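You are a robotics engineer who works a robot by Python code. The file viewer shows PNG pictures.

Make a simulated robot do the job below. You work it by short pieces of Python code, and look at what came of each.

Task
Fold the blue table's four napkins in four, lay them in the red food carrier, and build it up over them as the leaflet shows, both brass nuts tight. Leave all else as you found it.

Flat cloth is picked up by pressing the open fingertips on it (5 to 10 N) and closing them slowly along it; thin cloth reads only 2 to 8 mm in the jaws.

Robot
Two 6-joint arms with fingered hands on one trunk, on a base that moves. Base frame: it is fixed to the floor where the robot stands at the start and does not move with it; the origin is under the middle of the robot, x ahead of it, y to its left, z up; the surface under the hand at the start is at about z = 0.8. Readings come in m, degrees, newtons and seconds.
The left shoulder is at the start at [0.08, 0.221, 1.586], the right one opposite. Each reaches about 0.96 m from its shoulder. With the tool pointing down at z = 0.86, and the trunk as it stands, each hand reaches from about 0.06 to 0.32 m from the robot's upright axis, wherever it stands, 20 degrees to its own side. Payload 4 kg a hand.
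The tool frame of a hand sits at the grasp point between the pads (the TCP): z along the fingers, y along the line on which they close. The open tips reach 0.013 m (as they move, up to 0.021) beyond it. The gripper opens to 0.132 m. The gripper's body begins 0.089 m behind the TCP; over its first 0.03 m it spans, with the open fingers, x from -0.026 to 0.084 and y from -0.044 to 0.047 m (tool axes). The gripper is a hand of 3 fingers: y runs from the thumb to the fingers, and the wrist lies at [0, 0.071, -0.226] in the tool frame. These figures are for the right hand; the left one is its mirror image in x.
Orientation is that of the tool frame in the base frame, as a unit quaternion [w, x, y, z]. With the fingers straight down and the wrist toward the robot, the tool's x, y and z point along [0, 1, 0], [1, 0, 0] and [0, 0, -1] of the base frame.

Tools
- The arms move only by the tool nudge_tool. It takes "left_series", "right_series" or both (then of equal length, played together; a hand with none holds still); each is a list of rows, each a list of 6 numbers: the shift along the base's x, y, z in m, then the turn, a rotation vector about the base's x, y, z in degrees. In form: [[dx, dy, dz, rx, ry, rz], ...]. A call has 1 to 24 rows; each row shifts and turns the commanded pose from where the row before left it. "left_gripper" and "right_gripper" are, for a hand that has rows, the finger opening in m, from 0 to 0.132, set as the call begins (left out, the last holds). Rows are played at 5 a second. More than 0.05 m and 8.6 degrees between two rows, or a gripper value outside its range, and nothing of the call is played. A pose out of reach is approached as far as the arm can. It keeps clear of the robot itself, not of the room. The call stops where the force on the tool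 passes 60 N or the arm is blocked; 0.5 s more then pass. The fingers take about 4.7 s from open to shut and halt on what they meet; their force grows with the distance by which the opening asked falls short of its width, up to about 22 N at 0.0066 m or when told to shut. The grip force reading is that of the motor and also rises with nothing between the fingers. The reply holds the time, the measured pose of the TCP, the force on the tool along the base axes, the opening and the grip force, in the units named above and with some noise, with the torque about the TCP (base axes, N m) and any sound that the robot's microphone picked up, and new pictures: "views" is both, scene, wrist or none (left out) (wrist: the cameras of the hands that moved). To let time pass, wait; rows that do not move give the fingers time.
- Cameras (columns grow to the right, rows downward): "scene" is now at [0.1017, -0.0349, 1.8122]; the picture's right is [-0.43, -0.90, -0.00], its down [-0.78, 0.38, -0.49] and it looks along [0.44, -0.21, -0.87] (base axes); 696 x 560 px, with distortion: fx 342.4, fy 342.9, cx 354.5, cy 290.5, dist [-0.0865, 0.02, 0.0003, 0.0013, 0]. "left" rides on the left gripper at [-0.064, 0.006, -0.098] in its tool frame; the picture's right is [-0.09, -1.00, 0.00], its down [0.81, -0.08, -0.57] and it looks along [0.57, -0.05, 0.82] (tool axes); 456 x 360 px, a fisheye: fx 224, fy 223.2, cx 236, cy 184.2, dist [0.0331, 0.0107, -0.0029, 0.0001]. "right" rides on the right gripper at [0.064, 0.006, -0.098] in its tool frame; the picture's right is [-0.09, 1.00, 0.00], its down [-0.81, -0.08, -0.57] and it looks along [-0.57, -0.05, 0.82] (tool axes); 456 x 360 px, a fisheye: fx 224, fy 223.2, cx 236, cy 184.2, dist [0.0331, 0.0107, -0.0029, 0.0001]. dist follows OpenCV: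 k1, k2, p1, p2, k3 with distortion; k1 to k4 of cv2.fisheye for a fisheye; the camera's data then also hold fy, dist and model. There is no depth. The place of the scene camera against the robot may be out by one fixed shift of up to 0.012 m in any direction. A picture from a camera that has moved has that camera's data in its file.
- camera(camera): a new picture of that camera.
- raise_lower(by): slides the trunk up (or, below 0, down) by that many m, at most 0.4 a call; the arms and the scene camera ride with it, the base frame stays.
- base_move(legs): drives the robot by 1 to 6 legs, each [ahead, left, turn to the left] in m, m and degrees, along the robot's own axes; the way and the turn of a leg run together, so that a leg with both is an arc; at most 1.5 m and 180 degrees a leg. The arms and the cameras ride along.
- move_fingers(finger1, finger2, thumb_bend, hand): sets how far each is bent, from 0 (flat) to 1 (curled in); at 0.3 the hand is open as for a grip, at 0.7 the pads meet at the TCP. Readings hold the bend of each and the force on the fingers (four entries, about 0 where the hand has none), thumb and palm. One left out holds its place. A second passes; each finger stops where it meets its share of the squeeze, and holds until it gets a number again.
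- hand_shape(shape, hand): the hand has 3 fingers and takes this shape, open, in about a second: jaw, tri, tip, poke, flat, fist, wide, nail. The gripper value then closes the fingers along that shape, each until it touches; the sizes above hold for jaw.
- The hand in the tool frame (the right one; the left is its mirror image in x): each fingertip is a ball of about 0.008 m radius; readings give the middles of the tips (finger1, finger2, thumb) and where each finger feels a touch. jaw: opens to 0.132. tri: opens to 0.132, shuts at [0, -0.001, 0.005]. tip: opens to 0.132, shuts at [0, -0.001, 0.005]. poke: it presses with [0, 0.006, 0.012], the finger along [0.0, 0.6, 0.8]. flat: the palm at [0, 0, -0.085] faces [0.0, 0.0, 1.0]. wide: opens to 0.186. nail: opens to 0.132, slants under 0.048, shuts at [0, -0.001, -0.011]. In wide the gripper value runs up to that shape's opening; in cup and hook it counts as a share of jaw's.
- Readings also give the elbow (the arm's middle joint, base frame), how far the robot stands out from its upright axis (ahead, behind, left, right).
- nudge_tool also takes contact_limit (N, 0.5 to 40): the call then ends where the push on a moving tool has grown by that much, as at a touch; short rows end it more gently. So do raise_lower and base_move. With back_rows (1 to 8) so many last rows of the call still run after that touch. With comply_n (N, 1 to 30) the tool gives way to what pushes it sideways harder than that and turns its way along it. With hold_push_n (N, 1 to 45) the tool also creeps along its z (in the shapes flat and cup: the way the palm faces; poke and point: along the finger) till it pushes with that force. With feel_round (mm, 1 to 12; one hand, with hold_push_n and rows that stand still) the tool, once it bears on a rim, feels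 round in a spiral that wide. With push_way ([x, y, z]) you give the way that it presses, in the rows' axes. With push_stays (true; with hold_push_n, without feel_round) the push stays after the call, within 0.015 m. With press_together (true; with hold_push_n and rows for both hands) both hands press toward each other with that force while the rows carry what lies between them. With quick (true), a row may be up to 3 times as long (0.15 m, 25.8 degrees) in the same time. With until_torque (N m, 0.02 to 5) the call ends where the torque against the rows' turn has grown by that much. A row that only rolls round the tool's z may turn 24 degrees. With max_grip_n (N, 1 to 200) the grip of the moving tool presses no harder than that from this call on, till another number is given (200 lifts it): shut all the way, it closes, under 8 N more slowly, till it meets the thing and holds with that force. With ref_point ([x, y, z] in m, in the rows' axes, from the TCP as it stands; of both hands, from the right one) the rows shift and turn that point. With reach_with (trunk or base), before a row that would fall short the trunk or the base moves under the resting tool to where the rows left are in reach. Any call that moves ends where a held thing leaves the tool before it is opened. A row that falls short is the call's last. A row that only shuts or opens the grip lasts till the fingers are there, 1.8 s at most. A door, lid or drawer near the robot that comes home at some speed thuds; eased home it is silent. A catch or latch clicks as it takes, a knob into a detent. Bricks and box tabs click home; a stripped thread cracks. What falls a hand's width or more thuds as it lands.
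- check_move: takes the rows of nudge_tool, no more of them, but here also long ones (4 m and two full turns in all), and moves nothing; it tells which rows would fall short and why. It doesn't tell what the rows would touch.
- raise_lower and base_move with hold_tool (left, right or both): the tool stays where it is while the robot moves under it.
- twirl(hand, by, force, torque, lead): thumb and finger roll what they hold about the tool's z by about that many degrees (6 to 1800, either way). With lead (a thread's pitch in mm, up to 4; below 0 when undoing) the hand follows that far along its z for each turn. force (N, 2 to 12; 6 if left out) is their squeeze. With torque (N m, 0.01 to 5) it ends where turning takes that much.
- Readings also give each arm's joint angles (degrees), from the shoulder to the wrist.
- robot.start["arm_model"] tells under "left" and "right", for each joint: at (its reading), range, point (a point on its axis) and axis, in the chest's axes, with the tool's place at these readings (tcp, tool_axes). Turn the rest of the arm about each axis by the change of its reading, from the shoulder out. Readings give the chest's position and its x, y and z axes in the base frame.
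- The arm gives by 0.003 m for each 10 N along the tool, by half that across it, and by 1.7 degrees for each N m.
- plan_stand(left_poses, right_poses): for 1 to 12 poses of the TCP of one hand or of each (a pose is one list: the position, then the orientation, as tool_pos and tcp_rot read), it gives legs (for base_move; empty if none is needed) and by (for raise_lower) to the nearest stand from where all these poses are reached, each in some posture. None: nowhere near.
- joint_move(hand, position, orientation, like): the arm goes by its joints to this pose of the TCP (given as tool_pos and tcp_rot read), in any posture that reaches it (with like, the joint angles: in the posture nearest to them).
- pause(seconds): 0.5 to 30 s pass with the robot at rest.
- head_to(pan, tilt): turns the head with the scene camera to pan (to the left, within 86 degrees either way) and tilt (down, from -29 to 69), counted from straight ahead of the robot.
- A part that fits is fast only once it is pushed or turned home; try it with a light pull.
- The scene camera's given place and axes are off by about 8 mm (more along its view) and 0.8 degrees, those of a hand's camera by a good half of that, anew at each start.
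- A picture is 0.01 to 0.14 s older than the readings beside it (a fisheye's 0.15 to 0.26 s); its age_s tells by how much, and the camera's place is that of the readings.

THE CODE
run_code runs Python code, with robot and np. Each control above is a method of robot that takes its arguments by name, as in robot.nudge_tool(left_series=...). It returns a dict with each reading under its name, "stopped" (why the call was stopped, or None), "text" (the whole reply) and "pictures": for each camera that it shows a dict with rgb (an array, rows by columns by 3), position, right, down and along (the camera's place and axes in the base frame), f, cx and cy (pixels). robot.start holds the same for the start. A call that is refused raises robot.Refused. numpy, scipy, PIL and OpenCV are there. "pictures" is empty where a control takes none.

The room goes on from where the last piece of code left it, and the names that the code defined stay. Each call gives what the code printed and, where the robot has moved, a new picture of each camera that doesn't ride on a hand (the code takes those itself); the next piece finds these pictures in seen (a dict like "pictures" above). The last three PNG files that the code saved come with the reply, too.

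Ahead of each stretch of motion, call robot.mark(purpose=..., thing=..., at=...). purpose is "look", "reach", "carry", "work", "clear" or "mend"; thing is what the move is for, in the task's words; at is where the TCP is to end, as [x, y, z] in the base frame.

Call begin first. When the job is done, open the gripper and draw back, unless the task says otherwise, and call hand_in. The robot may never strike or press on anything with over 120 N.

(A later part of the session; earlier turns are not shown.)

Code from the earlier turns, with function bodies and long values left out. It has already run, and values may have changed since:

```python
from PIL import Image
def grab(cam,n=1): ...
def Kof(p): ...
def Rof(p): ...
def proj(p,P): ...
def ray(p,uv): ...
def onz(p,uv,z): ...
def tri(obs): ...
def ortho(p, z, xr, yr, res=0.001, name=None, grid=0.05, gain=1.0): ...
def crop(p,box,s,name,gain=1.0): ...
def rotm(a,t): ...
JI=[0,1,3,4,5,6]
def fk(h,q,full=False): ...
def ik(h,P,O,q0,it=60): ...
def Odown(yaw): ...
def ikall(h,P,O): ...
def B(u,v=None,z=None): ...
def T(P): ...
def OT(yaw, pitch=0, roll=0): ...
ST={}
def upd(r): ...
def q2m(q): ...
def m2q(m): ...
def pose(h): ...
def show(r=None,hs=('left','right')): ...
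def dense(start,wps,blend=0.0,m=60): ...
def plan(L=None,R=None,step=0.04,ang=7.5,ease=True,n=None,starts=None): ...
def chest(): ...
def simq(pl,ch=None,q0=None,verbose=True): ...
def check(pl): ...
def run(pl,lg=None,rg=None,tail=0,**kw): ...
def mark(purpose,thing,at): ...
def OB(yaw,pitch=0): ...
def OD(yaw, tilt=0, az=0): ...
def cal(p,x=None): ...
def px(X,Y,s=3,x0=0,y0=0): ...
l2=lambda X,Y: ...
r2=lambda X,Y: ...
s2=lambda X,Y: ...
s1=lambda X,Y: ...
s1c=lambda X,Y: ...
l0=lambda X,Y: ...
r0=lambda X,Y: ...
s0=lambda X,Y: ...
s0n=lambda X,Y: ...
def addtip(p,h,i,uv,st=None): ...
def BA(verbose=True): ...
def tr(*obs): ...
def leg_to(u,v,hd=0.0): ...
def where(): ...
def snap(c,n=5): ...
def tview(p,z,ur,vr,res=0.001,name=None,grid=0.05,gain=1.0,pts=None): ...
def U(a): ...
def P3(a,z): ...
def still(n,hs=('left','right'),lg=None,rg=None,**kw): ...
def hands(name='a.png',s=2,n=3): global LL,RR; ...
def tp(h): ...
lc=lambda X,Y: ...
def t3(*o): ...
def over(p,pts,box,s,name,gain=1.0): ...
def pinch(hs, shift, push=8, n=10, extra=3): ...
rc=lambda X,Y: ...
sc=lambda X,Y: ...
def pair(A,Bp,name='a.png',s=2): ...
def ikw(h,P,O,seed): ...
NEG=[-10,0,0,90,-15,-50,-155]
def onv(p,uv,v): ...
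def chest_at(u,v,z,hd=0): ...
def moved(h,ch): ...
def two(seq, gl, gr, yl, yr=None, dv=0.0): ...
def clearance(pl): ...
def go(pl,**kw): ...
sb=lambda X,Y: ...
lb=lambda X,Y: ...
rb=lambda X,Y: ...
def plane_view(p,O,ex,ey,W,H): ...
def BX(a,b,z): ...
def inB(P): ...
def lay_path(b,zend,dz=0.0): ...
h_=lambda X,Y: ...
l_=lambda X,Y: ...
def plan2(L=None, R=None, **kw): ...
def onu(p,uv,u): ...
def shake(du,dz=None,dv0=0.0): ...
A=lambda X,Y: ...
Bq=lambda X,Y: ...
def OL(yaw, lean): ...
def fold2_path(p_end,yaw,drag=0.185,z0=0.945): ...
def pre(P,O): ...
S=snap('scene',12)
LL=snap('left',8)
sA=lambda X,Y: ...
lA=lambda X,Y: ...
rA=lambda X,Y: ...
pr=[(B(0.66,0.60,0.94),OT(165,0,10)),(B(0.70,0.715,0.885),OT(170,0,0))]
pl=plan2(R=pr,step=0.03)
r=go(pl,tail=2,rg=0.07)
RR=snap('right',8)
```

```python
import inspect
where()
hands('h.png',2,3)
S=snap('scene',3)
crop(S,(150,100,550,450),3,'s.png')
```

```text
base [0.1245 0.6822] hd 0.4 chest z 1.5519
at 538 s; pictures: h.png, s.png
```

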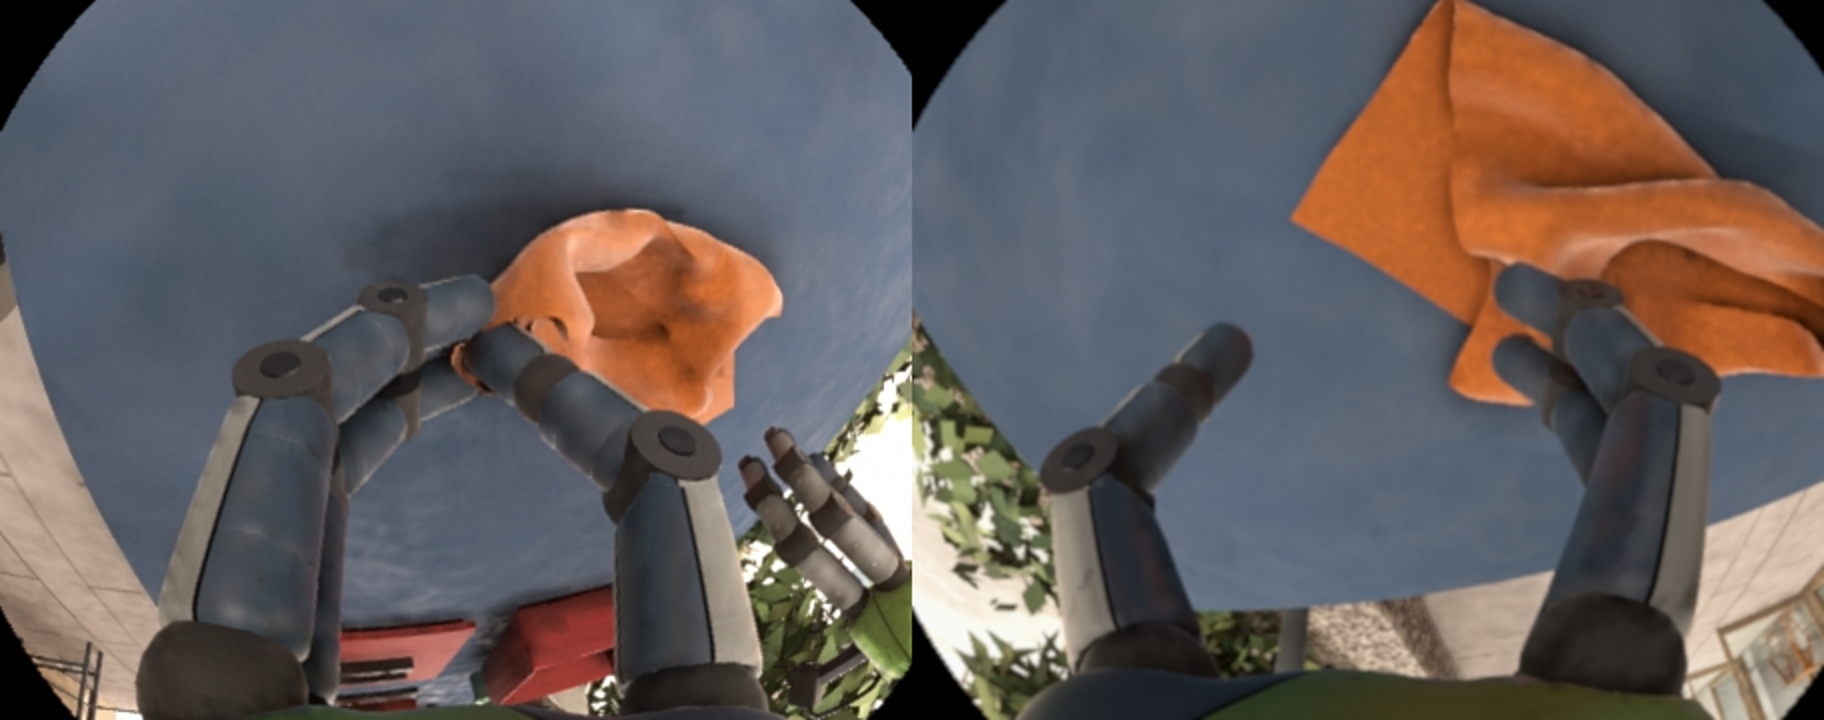

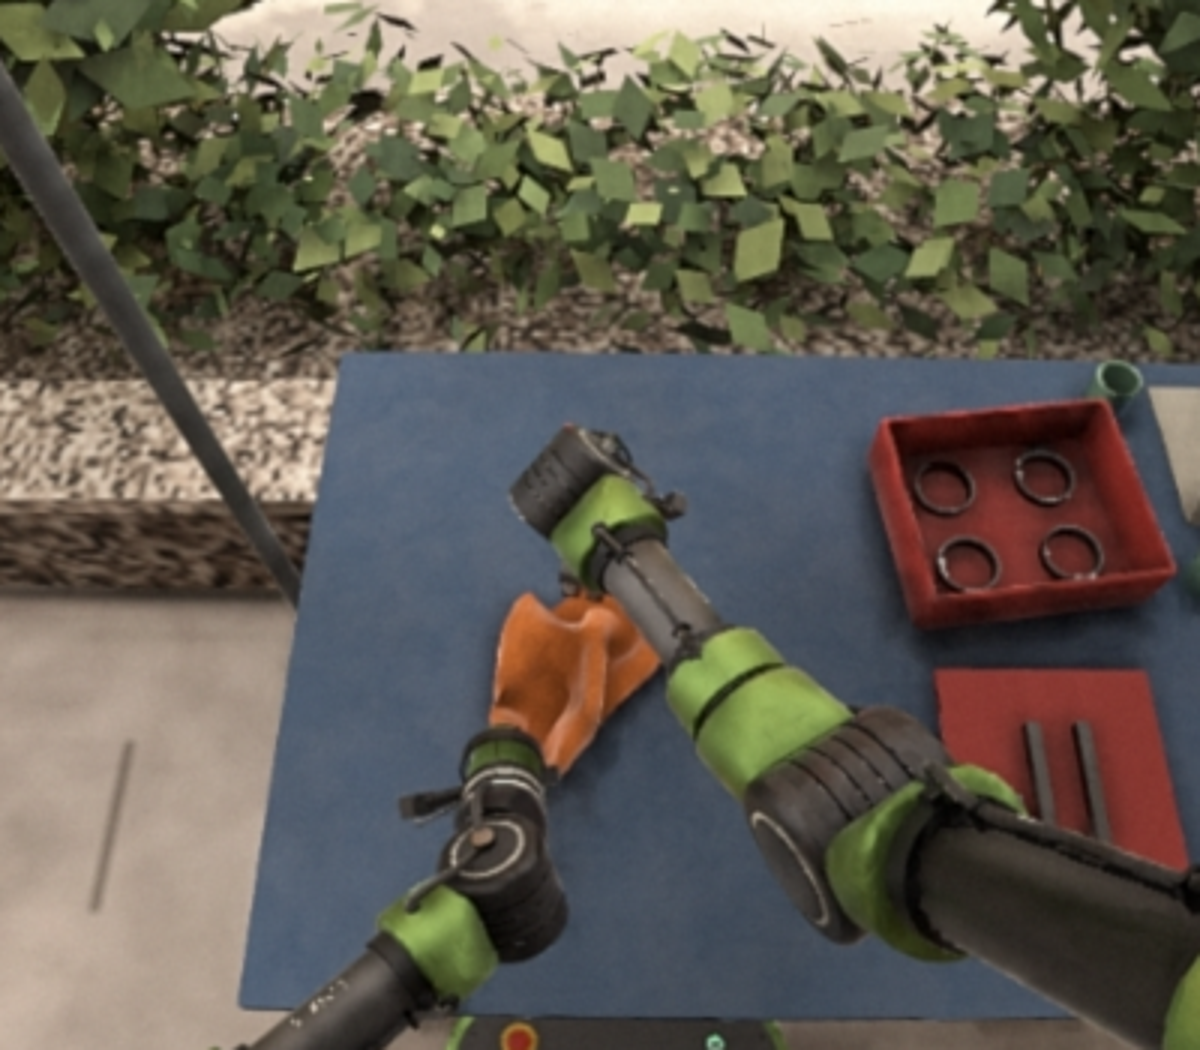

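```python
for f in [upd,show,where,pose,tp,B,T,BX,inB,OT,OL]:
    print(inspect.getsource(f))
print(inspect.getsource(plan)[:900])
print(ST.keys())
tview(RR,0.803,(0.5,0.8),(0.56,0.88),0.0004,'r.png',grid=0.05,gain=1.2)
crop(RR,(150,0,456,240),4,'r2.png',gain=1.1)
crop(LL,(200,80,420,240),5,'l2.png',gain=1.1)
```

```text
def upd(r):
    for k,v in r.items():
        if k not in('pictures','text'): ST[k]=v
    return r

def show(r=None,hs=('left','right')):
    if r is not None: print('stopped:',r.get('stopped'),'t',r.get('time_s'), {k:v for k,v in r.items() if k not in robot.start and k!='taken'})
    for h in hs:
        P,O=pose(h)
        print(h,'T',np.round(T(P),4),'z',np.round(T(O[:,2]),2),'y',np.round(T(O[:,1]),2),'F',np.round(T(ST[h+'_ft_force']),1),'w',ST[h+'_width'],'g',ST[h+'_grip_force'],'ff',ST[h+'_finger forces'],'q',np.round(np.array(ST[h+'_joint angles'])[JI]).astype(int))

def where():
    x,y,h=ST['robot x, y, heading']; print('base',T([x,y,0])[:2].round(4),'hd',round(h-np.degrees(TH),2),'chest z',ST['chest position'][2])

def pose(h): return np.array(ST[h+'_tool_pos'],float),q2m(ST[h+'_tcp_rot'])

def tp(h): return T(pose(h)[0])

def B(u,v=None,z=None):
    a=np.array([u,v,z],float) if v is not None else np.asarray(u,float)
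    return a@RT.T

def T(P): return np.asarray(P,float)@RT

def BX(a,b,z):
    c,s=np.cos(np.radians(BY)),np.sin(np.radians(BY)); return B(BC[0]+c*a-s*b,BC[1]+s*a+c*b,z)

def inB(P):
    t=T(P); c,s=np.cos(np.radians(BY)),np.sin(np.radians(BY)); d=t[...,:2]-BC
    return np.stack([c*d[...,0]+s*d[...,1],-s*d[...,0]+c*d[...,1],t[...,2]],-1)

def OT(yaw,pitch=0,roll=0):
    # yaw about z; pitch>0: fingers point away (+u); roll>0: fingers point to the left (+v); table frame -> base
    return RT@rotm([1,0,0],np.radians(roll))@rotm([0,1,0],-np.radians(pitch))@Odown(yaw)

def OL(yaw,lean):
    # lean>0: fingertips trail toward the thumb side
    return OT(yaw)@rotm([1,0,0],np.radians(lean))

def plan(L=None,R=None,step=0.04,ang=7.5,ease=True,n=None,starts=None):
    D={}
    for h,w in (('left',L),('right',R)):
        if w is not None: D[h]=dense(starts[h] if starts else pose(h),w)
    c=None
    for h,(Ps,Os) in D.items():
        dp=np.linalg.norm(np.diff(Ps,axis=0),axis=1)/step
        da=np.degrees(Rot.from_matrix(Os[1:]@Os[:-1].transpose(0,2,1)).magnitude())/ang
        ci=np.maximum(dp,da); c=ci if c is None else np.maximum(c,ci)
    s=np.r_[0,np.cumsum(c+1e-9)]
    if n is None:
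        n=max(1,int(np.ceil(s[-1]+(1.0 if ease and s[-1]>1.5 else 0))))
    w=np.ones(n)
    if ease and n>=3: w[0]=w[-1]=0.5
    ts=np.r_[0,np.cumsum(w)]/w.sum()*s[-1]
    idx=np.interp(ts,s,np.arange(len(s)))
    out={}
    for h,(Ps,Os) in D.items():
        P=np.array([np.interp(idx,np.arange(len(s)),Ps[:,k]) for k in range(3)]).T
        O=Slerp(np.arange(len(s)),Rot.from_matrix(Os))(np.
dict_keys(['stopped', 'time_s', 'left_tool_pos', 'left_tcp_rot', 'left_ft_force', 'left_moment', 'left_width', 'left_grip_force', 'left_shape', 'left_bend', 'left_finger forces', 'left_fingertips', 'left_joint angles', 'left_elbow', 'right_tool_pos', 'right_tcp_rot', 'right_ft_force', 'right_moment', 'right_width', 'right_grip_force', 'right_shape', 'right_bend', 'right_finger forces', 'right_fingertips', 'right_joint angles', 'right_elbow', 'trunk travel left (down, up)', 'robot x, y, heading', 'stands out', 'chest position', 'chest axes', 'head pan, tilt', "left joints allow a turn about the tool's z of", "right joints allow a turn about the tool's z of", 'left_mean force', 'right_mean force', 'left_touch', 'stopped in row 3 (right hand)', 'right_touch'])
at 538 s; pictures: r.png, r2.png, l2.png
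```

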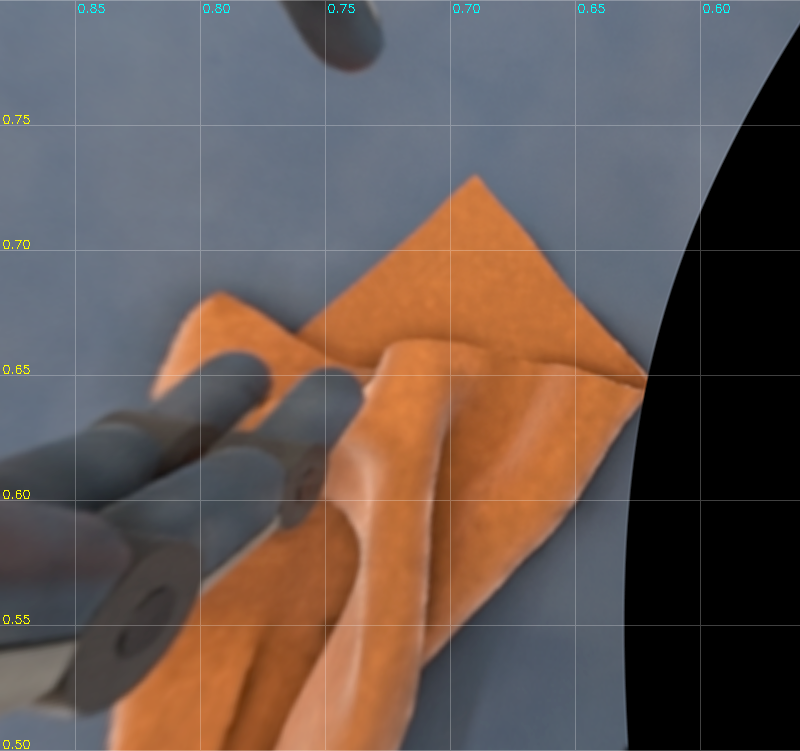

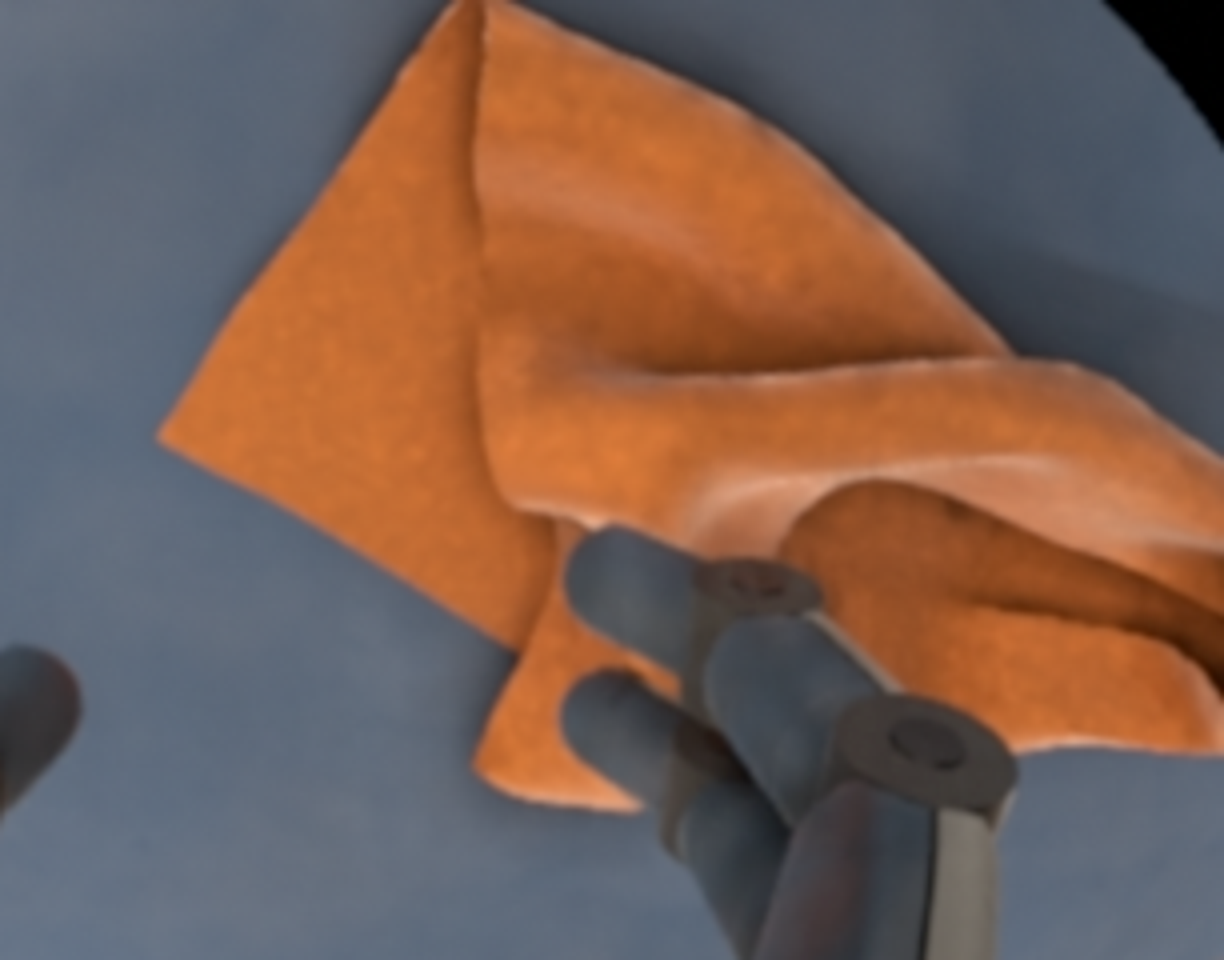

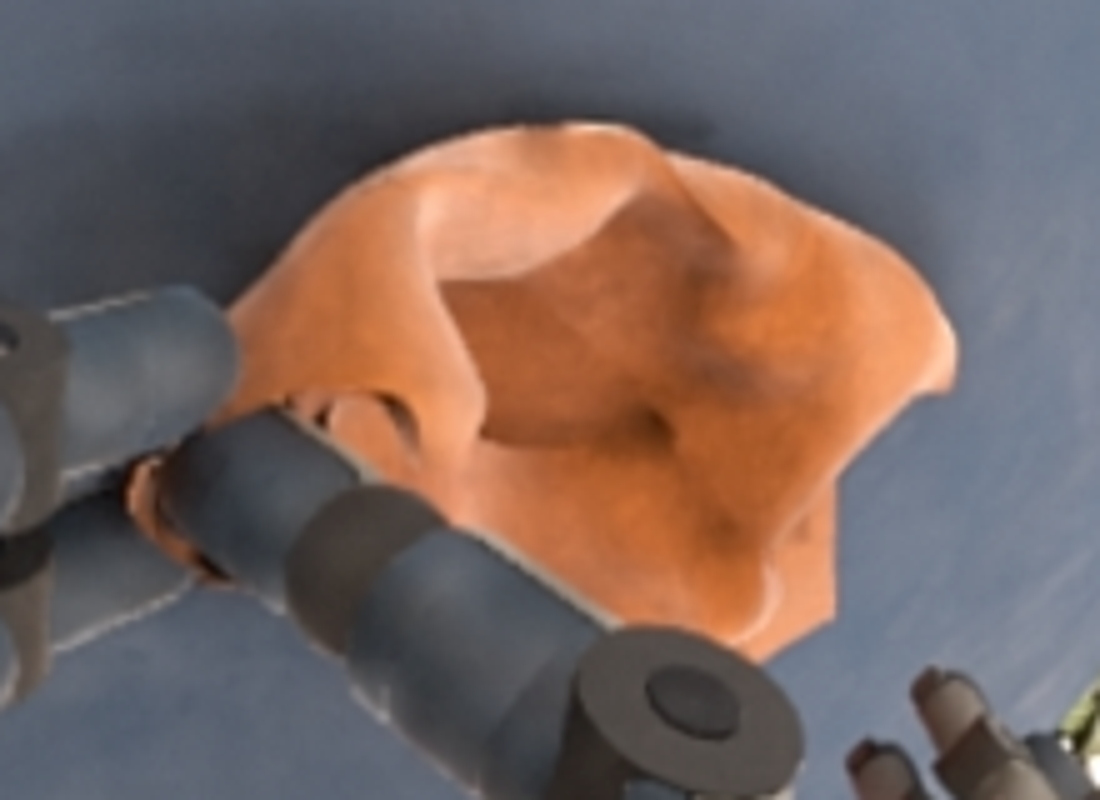

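```python
def r4(X,Y): return px(X,Y,4,150,0)
def l5(X,Y): return px(X,Y,5,200,80)
def s3(X,Y): return px(X,Y,3,150,100)
print('K3',t3((RR,r4(157,437)),(LL,l5(835,618))))
print('tip',t3((RR,r4(473,767)),(LL,l5(948,392))), t3((RR,r4(473,767)),(S,s3(530,594))))
print('ridge',t3((RR,r4(505,497)),(LL,l5(765,620))), t3((RR,r4(505,497)),(S,s3(595,610))))
# epipolar curves of several RR edge points drawn in LL and S
from PIL import ImageDraw
im=Image.fromarray(LL['rgb']).crop((300,100,420,230)).resize((960,1040),Image.BICUBIC); d=ImageDraw.Draw(im)
im2=Image.fromarray(S['rgb']).crop((300,280,390,370)).resize((900,900),Image.BICUBIC); d2=ImageDraw.Draw(im2)
for (X,Y),c in zip([(473,767),(520,650),(548,570),(556,520),(505,497),(480,380),(478,200),(560,805),(635,808)],['red','lime','cyan','yellow','white','magenta','blue','black','pink']):
    for z in np.arange(0.80,0.851,0.01):
        P=onz(RR,r4(X,Y),z); u=proj(LL,P)[0]; x,y=(u[0]-300+.5)*8,(u[1]-100+.5)*8; d.ellipse([x-3,y-3,x+3,y+3],fill=c); d.text((x+4,y-4),'%d'%round((z-0.8)*1000),fill=c)
        u=proj(S,P)[0]; x,y=(u[0]-300+.5)*10,(u[1]-280+.5)*10; d2.ellipse([x-3,y-3,x+3,y+3],fill=c)
    print(c,T(onz(RR,r4(X,Y),0.8)).round(3),T(onz(RR,r4(X,Y),0.83)).round(3))
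im.save('e.png'); im2.save('e2.png')
```

```text
K3 (array([0.7307, 0.6904, 0.8017]), [0.0006, 0.0006])
tip (array([0.6831, 0.7807, 0.8182]), [0.0002, 0.0002]) (array([0.6836, 0.7829, 0.8158]), [0.0007, 0.0007])
ridge (array([0.6625, 0.7113, 0.8241]), [0.0035, 0.0035]) (array([0.6642, 0.7153, 0.8219]), [0.0, 0.0])
red [[0.683 0.794 0.8  ]] [[0.683 0.771 0.83 ]]
lime [[0.666 0.763 0.8  ]] [[0.668 0.745 0.83 ]]
cyan [[0.656 0.744 0.8  ]] [[0.66  0.729 0.83 ]]
yellow [[0.652 0.732 0.8  ]] [[0.656 0.719 0.83 ]]
white [[0.662 0.724 0.8  ]] [[0.665 0.712 0.83 ]]
magenta [[0.662 0.697 0.8  ]] [[0.665 0.69  0.83 ]]
blue [[0.654 0.66  0.8  ]] [[0.658 0.659 0.83 ]]
black [[0.663 0.814 0.8  ]] [[0.665 0.788 0.83 ]]
pink [[0.642 0.821 0.8  ]] [[0.648 0.794 0.83 ]]
at 538 s; pictures: e.png, e2.png
```

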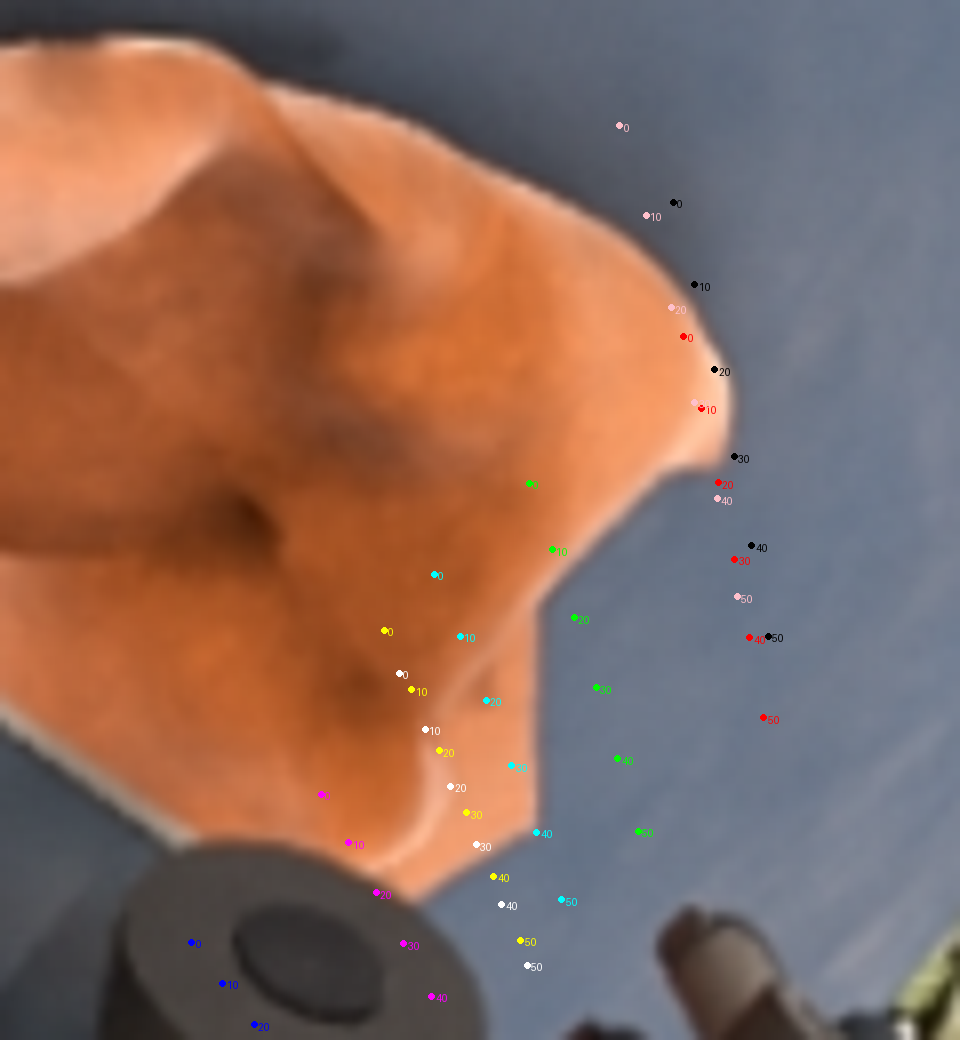

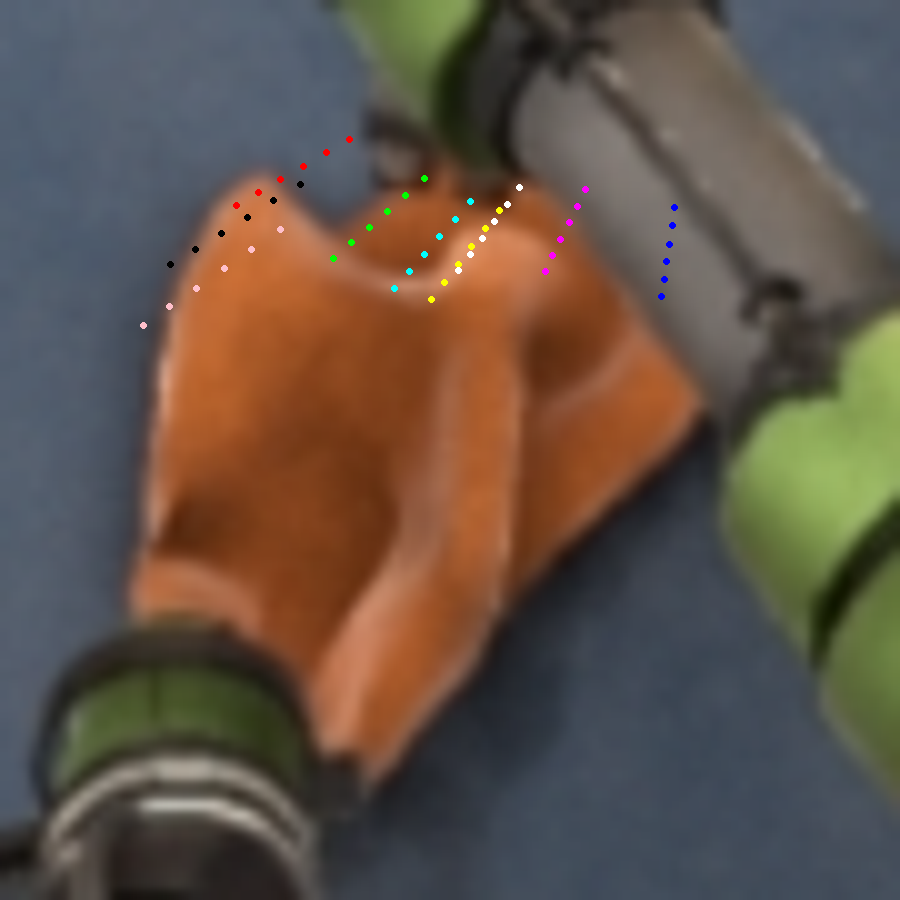

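```python
show()
print(NEG,JI)
for cz in (1.552,1.50,1.46):
  ch=chest_at(T(chest()[0])[0],T(chest()[0])[1],cz,0.4); cp,cR=ch
  for yaw in (60,75,90,110):
    for pitch,roll in ((0,0),(10,0),(10,8)):
        P,O=B(0.661,0.785,0.8185),OT(yaw,pitch,roll)
        q=np.array(ST['right_joint angles'],float)
        for k in np.linspace(0,1,8):
            q,e=ik('right',cR.T@(P-cp),cR.T@OT(170+(yaw-170)*k,pitch,roll),q,40)
        print(cz,yaw,pitch,roll,'e %.4f'%e,q[JI].round())
```

```text
left T [0.4652 0.7761 0.8812] z [ 0.26 -0.   -0.97] y [-0.95 -0.17 -0.25] F [ 1.5 -1.1 -1.2] w 0.0 g 22.4 ff [0.1, 0.1, 0.0, 0.0, 0.0, 0.0] q [-46 -25 102 -56 -53 -97]
right T [0.7005 0.7145 0.884 ] z [-0.  0. -1.] y [-0.98  0.18  0.  ] F [-0.3  0.3 -0.6] w 0.0691 g 0.0 ff [0.0, 0.0, 0.0, 0.0, 0.0, 0.0] q [ -31   22   56  -33  -51 -123]
[-10, 0, 0, 90, -15, -50, -155] [0, 1, 3, 4, 5, 6]
1.552 60 0 0 e 0.0794 [-37.  41.  21. -13. -97. -20.]
1.552 60 10 0 e 0.0575 [-39.  45.  10. -17. -84. -11.]
1.552 60 10 8 e 0.0391 [-37.  40.  19. -13. -83. -16.]
1.552 75 0 0 e 0.0735 [-39.  40.  21. -20. -93. -31.]
1.552 75 10 0 e 0.0536 [-41.  46.   6. -25. -80. -19.]
1.552 75 10 8 e 0.0346 [-39.  39.  19. -21. -80. -25.]
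1.552 90 0 0 e 0.0659 [-40.  40.  19. -27. -87. -41.]
1.552 90 10 0 e 0.0476 [-42.  39.  19. -33. -83. -32.]
1.552 90 10 8 e 0.0282 [-40.  38.  19. -29. -75. -33.]
1.552 110 0 0 e 0.0518 [-41.  39.  19. -36. -77. -55.]
1.552 110 10 0 e 0.0373 [-44.  43.   8. -44. -70. -40.]
1.552 110 10 8 e 0.0174 [-41.  37.  19. -40. -67. -44.]
1.5 60 0 0 e 0.0503 [-37.  51.   5. -13. -93. -18.]
1.5 60 10 0 e 0.0246 [-39.  41.  23. -18. -95. -14.]
1.5 60 10 8 e 0.0060 [-37.  43.  18. -14. -86. -16.]
1.5 75 0 0 e 0.0440 [-39.  44.  19. -21. -96. -32.]
1.5 75 10 0 e 0.0220 [-41.  43.  19. -26. -90. -24.]
1.5 75 10 8 e 0.0002 [-39.  44.  16. -22. -82. -25.]
1.5 90 0 0 e 0.0356 [-40.  49.   7. -28. -85. -40.]
1.5 90 10 0 e 0.0153 [-42.  42.  19. -34. -86. -34.]
1.5 90 10 8 e 0.0001 [-40.  37.  29. -30. -83. -37.]
1.5 110 0 0 e 0.0184 [-41.  51.   2. -38. -74. -51.]
1.5 110 10 0 e 0.0003 [-44.  44.  12. -44. -75. -43.]
1.5 110 10 8 e 0.0000 [-41.  31.  39. -38. -78. -52.]
1.46 60 0 0 e 0.0273 [ -37.   45.   24.  -14. -105.  -21.]
1.46 60 10 0 e 0.0013 [-39.  49.  12. -18. -93. -13.]
1.46 60 10 8 e 0.0000 [-37.  36.  38. -14. -99. -20.]
1.46 75 0 0 e 0.0237 [-39.  52.   9. -22. -94. -31.]
1.46 75 10 0 e 0.0001 [-41.  43.  23. -26. -95. -26.]
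1.46 75 10 8 e 0.0000 [-39.  34.  42. -22. -97. -31.]
1.46 90 0 0 e 0.0129 [-40.  53.   5. -29. -87. -40.]
1.46 90 10 0 e 0.0000 [-42.  38.  32. -34. -94. -39.]
1.46 90 10 8 e 0.0000 [-40.  31.  47. -29. -93. -43.]
1.46 110 0 0 e 0.0001 [-41.  41.  27. -37. -87. -60.]
1.46 110 10 0 e 0.0000 [-44.  32.  42. -43. -88. -56.]
1.46 110 10 8 e 0.0000 [-41.  27.  53. -37. -86. -58.]
at 538 s; pictures: none, as the robot has not moved
```

```python
tgt=B(0.661,0.785,0.8185); Og=OT(90,10,3)
mark('reach','orange napkin, second corner',tgt)
r=upd(robot.raise_lower(by=-0.085,hold_tool='both')); print(r['stopped']); where()
pl=plan(R=[(B(0.675,0.755,0.885),OT(120,6,2)),(tgt-Og[:,2]*0.04,Og)])
clearance(pl)
r=go(pl,rg=0.046); show(r)
hands('h.png',2,3)
tview(RR,0.812,(0.58,0.76),(0.70,0.88),0.00025,'r.png',grid=0.02,gain=1.2)
```

```text
None
base [0.1246 0.6821] hd 0.4 chest z 1.469
min axis distance between arms 0.145
right n 12 maxerr 0.0000 at 0 min [ -42   19   51  -42 -101 -133] max [-31  31  74 -28 -64 -45] end [ -42   31   51  -33 -101  -45]
stopped: None t 542.6 {"right joints allow a turn about the tool's z of": [220.0, -120.0]}
left T [0.4653 0.776  0.8804] z [ 0.26 -0.   -0.97] y [-0.95 -0.17 -0.25] F [ 1.3 -0.4 -1.8] w 0.0 g 21.8 ff [0.1, 0.0, 0.1, 0.1, 0.0, 0.1] q [ -46  -28  118  -49  -60 -110]
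right T [0.6536 0.7826 0.8571] z [ 0.17  0.05 -0.98] y [-0.    1.    0.05] F [-0.2  0.8 -1.5] w 0.0456 g 0.1 ff [0.1, 0.1, 0.0, 0.0, 0.0, 0.0] q [ -42   31   51  -33 -102  -45]
at 543 s; pictures: scene, h.png, r.png
```

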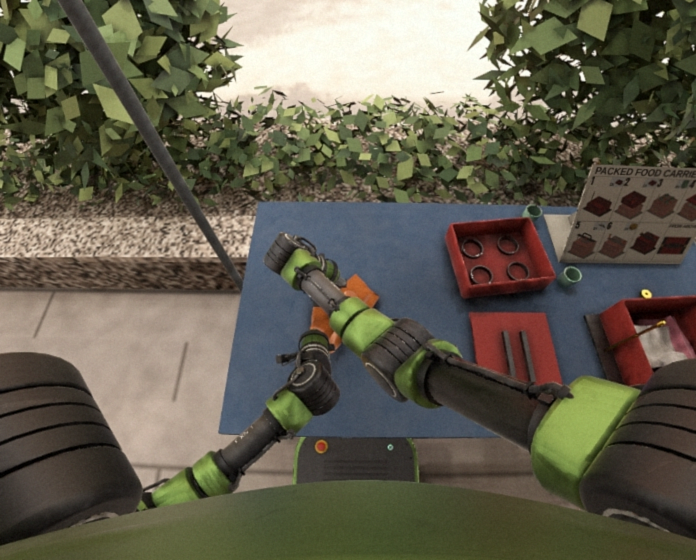

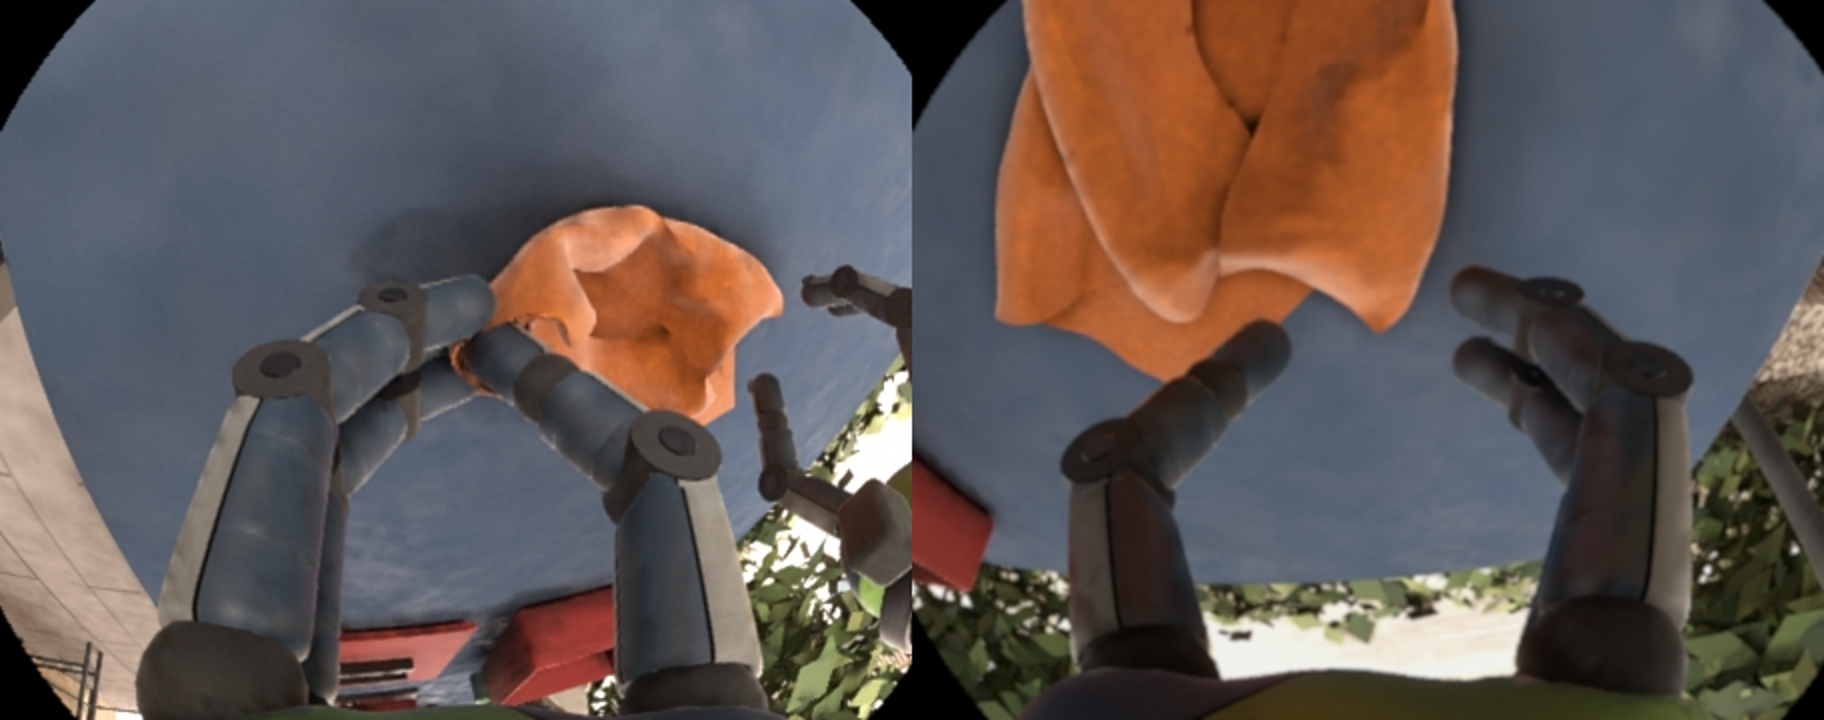

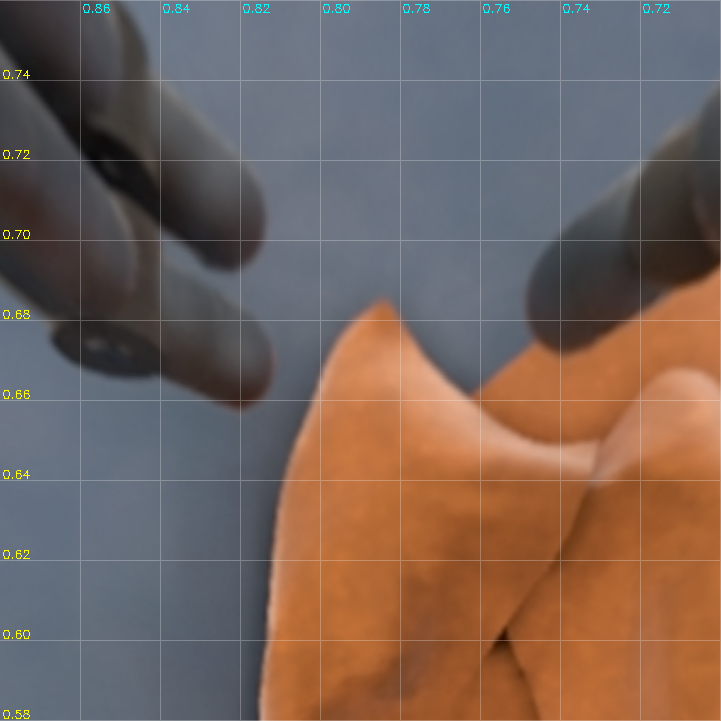

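```python
tgt=B(0.652,0.790,0.8195)
mark('reach','orange napkin, second corner',tgt)
pl=plan(R=[(B(0.651,0.790,0.838),Og),(tgt,Og)],step=0.015)
r=go(pl,tail=1); show(r,('right',)); print(T(np.array(ST['right_fingertips'])).round(4) if np.array(ST['right_fingertips']).ndim==2 else ST['right_fingertips'])
R1=snap('right',2)
r=still(6,('right',),rg=0,max_grip_n=200); show(r,('right',))
hands('h.png',2,2); pair(R1,RR,'p.png')
```

```text
right n 4 maxerr 0.0002 at 1 min [ -43   31   37  -33 -101  -45] max [-42  35  51 -32 -93 -39] end [-43  35  37 -32 -93 -39]
stopped: None t 543.9 {"right joints allow a turn about the tool's z of": [220.0, -120.0]}
right T [0.6524 0.7899 0.82  ] z [ 0.17  0.06 -0.98] y [-0.    1.    0.06] F [-0.8  0.7 -0.6] w 0.0456 g 0.1 ff [0.1, 0.1, 0.0, 0.0, 0.0, 0.0] q [-43  35  39 -32 -94 -40]
[[ 0.0045  0.0315  0.0051]
 [-0.0177  0.0279  0.0051]
 [ 0.0072 -0.0305  0.004 ]]
stopped: None t 547.8 {'left_mean force': [1.13, -0.55, -1.74], 'right_mean force': [-0.65, 0.8, -0.47], "right joints allow a turn about the tool's z of": [220.0, -120.0]}
right T [0.6521 0.7899 0.8199] z [ 0.17  0.06 -0.98] y [-0.    1.    0.06] F [-0.8  0.8 -0.3] w 0.0 g 21.7 ff [0.1, 0.0, 0.1, 0.1, 0.0, 0.0] q [-43  35  39 -32 -94 -40]
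at 548 s; pictures: scene, h.png, p.png
```

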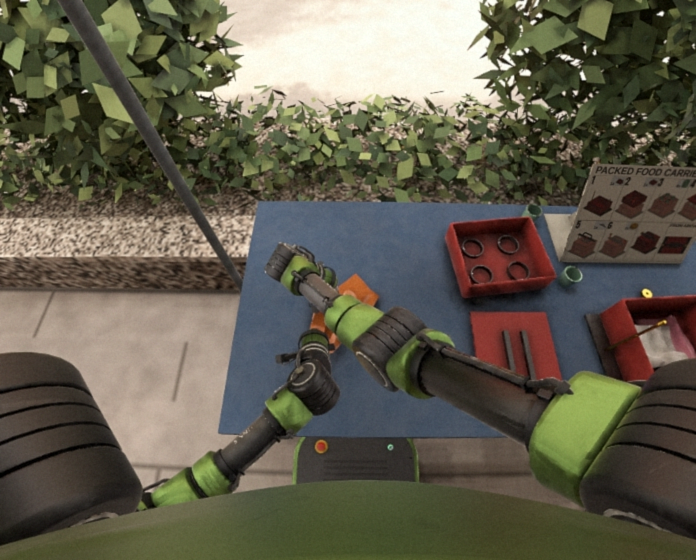

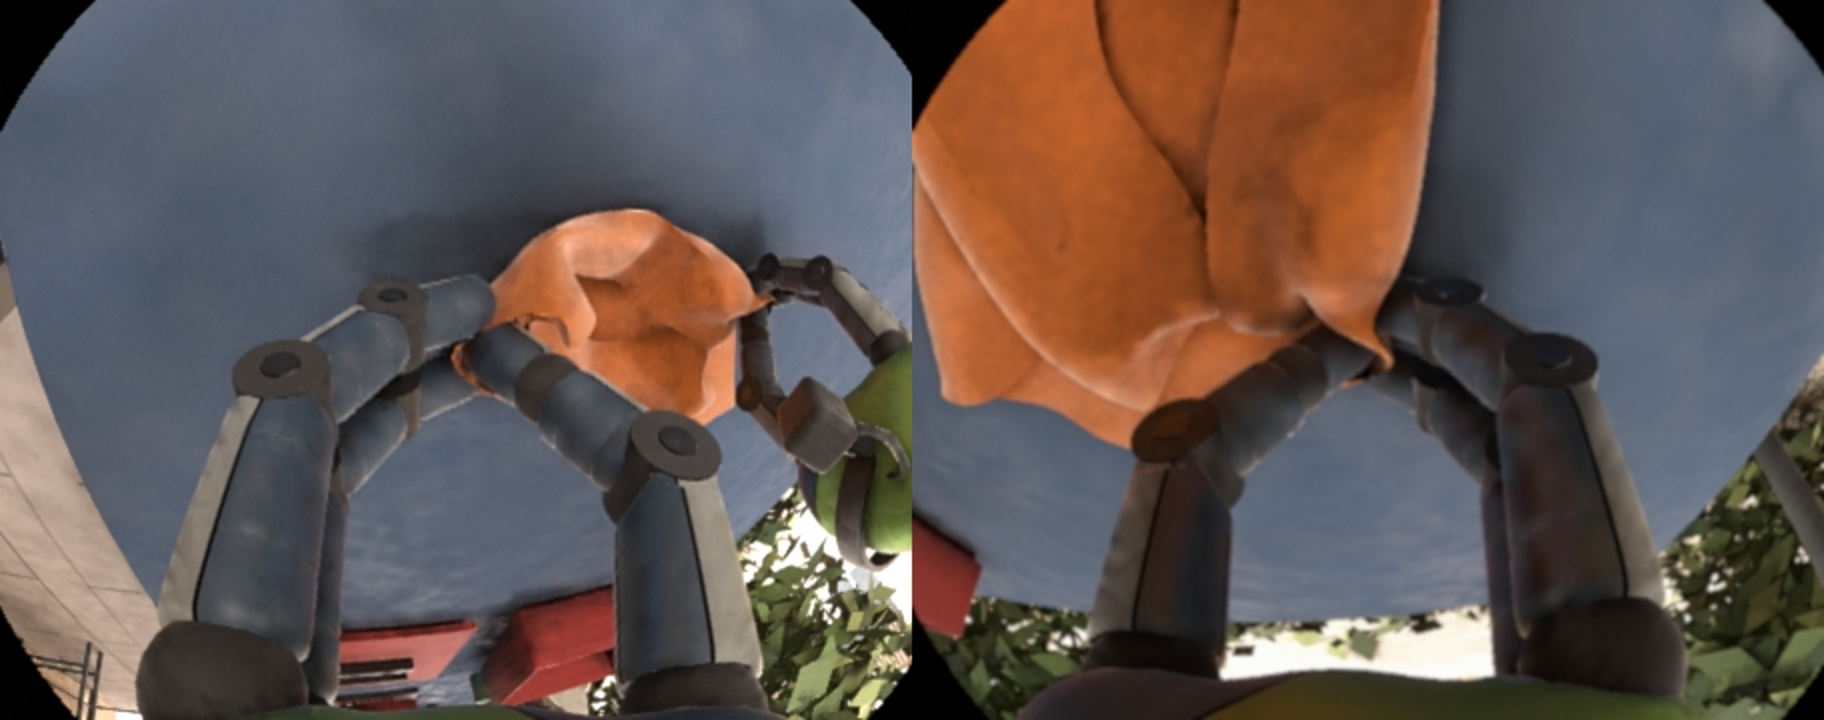

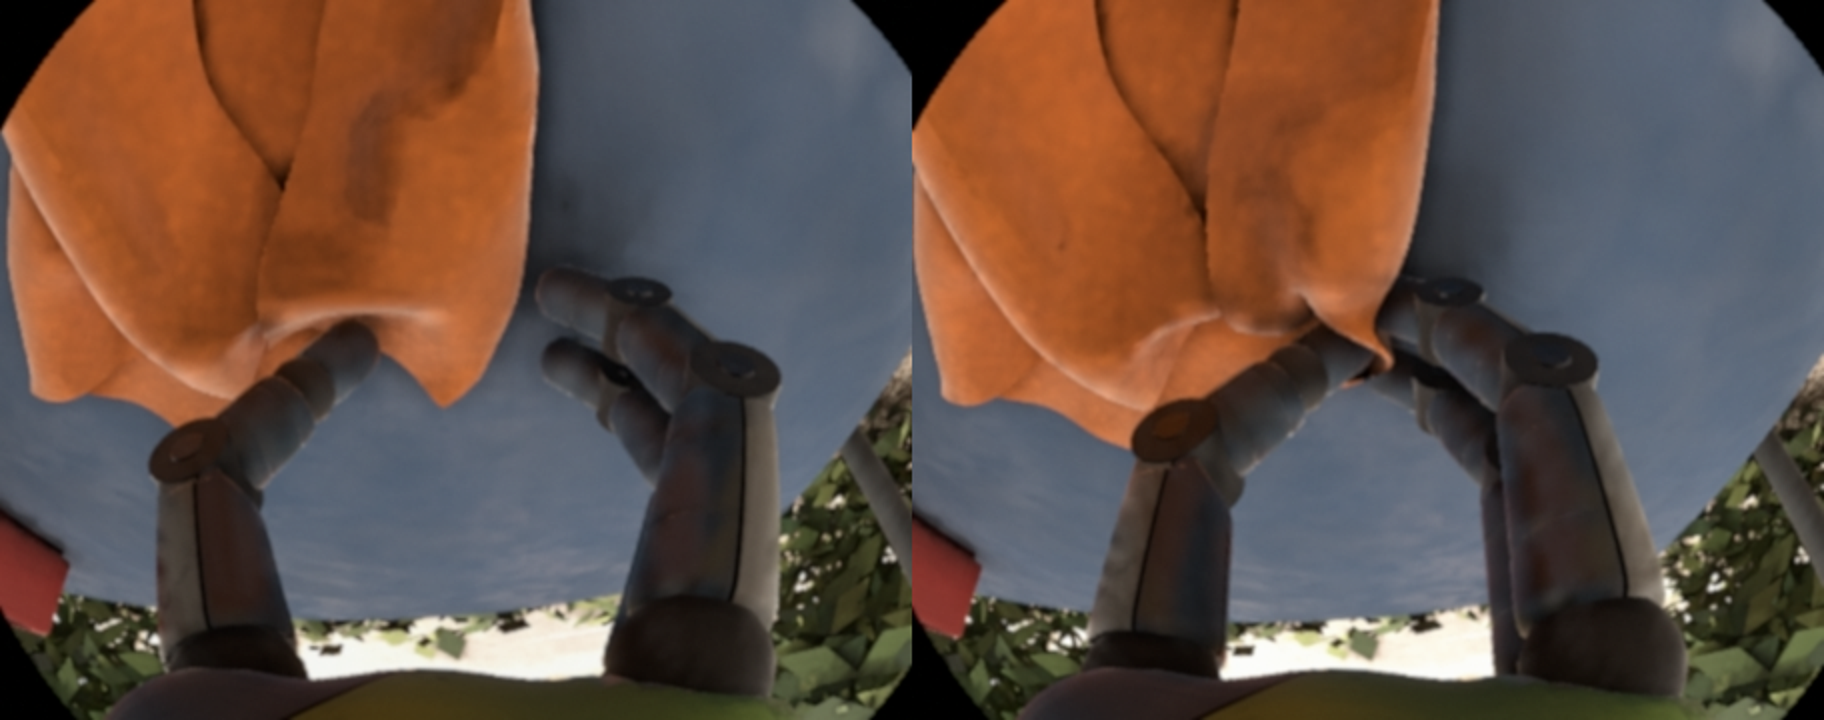

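```python
mark('work','orange napkin: lift by two corners to spread it',B(0.62,0.565,1.09))
r=upd(robot.raise_lower(by=0.10)); show(r); where()
hands('h0.png',2,2)
pl=plan(L=[(B(0.50,0.80,1.04),OT(-172,12)),(B(0.60,0.785,1.10),OT(-176,8))],R=[(B(0.655,0.70,1.02),OT(100,10,2)),(B(0.62,0.58,1.10),OT(125,8))])
simq(pl); clearance(pl)
print(np.linalg.norm(pl['left']['P']-pl['right']['P'],axis=1).round(3))
```

```text
stopped: None t 549.7 {}
left T [0.4656 0.776  0.9804] z [ 0.26 -0.   -0.97] y [-0.95 -0.17 -0.25] F [ 1.  -0.3 -2.1] w 0.0 g 21.5 ff [0.0, 0.0, 0.1, 0.0, 0.1, 0.0] q [ -46  -28  118  -49  -61 -110]
right T [0.6525 0.79   0.919 ] z [ 0.17  0.06 -0.98] y [-0.    1.    0.06] F [-0.4 -0.1 -0.1] w 0.0 g 21.8 ff [0.1, 0.0, 0.0, 0.0, 0.1, 0.1] q [-43  35  38 -32 -94 -40]
base [0.1245 0.6822] hd 0.4 chest z 1.5668
left n 9 maxerr 0.0000 at 6 min [ -46  -28  118  -49  -74 -155] max [ -23   -5  127  -20  -60 -110] end [ -23   -5  122  -20  -74 -155]
right n 9 maxerr 0.0001 at 2 min [ -42    4   38  -45 -106 -110] max [-26  35 113 -32 -94 -40] end [ -26    4  113  -43  -99 -110]
min axis distance between arms 0.123
[0.197 0.191 0.183 0.18  0.183 0.178 0.175 0.181 0.196 0.206]
at 550 s; pictures: scene, h0.png
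```

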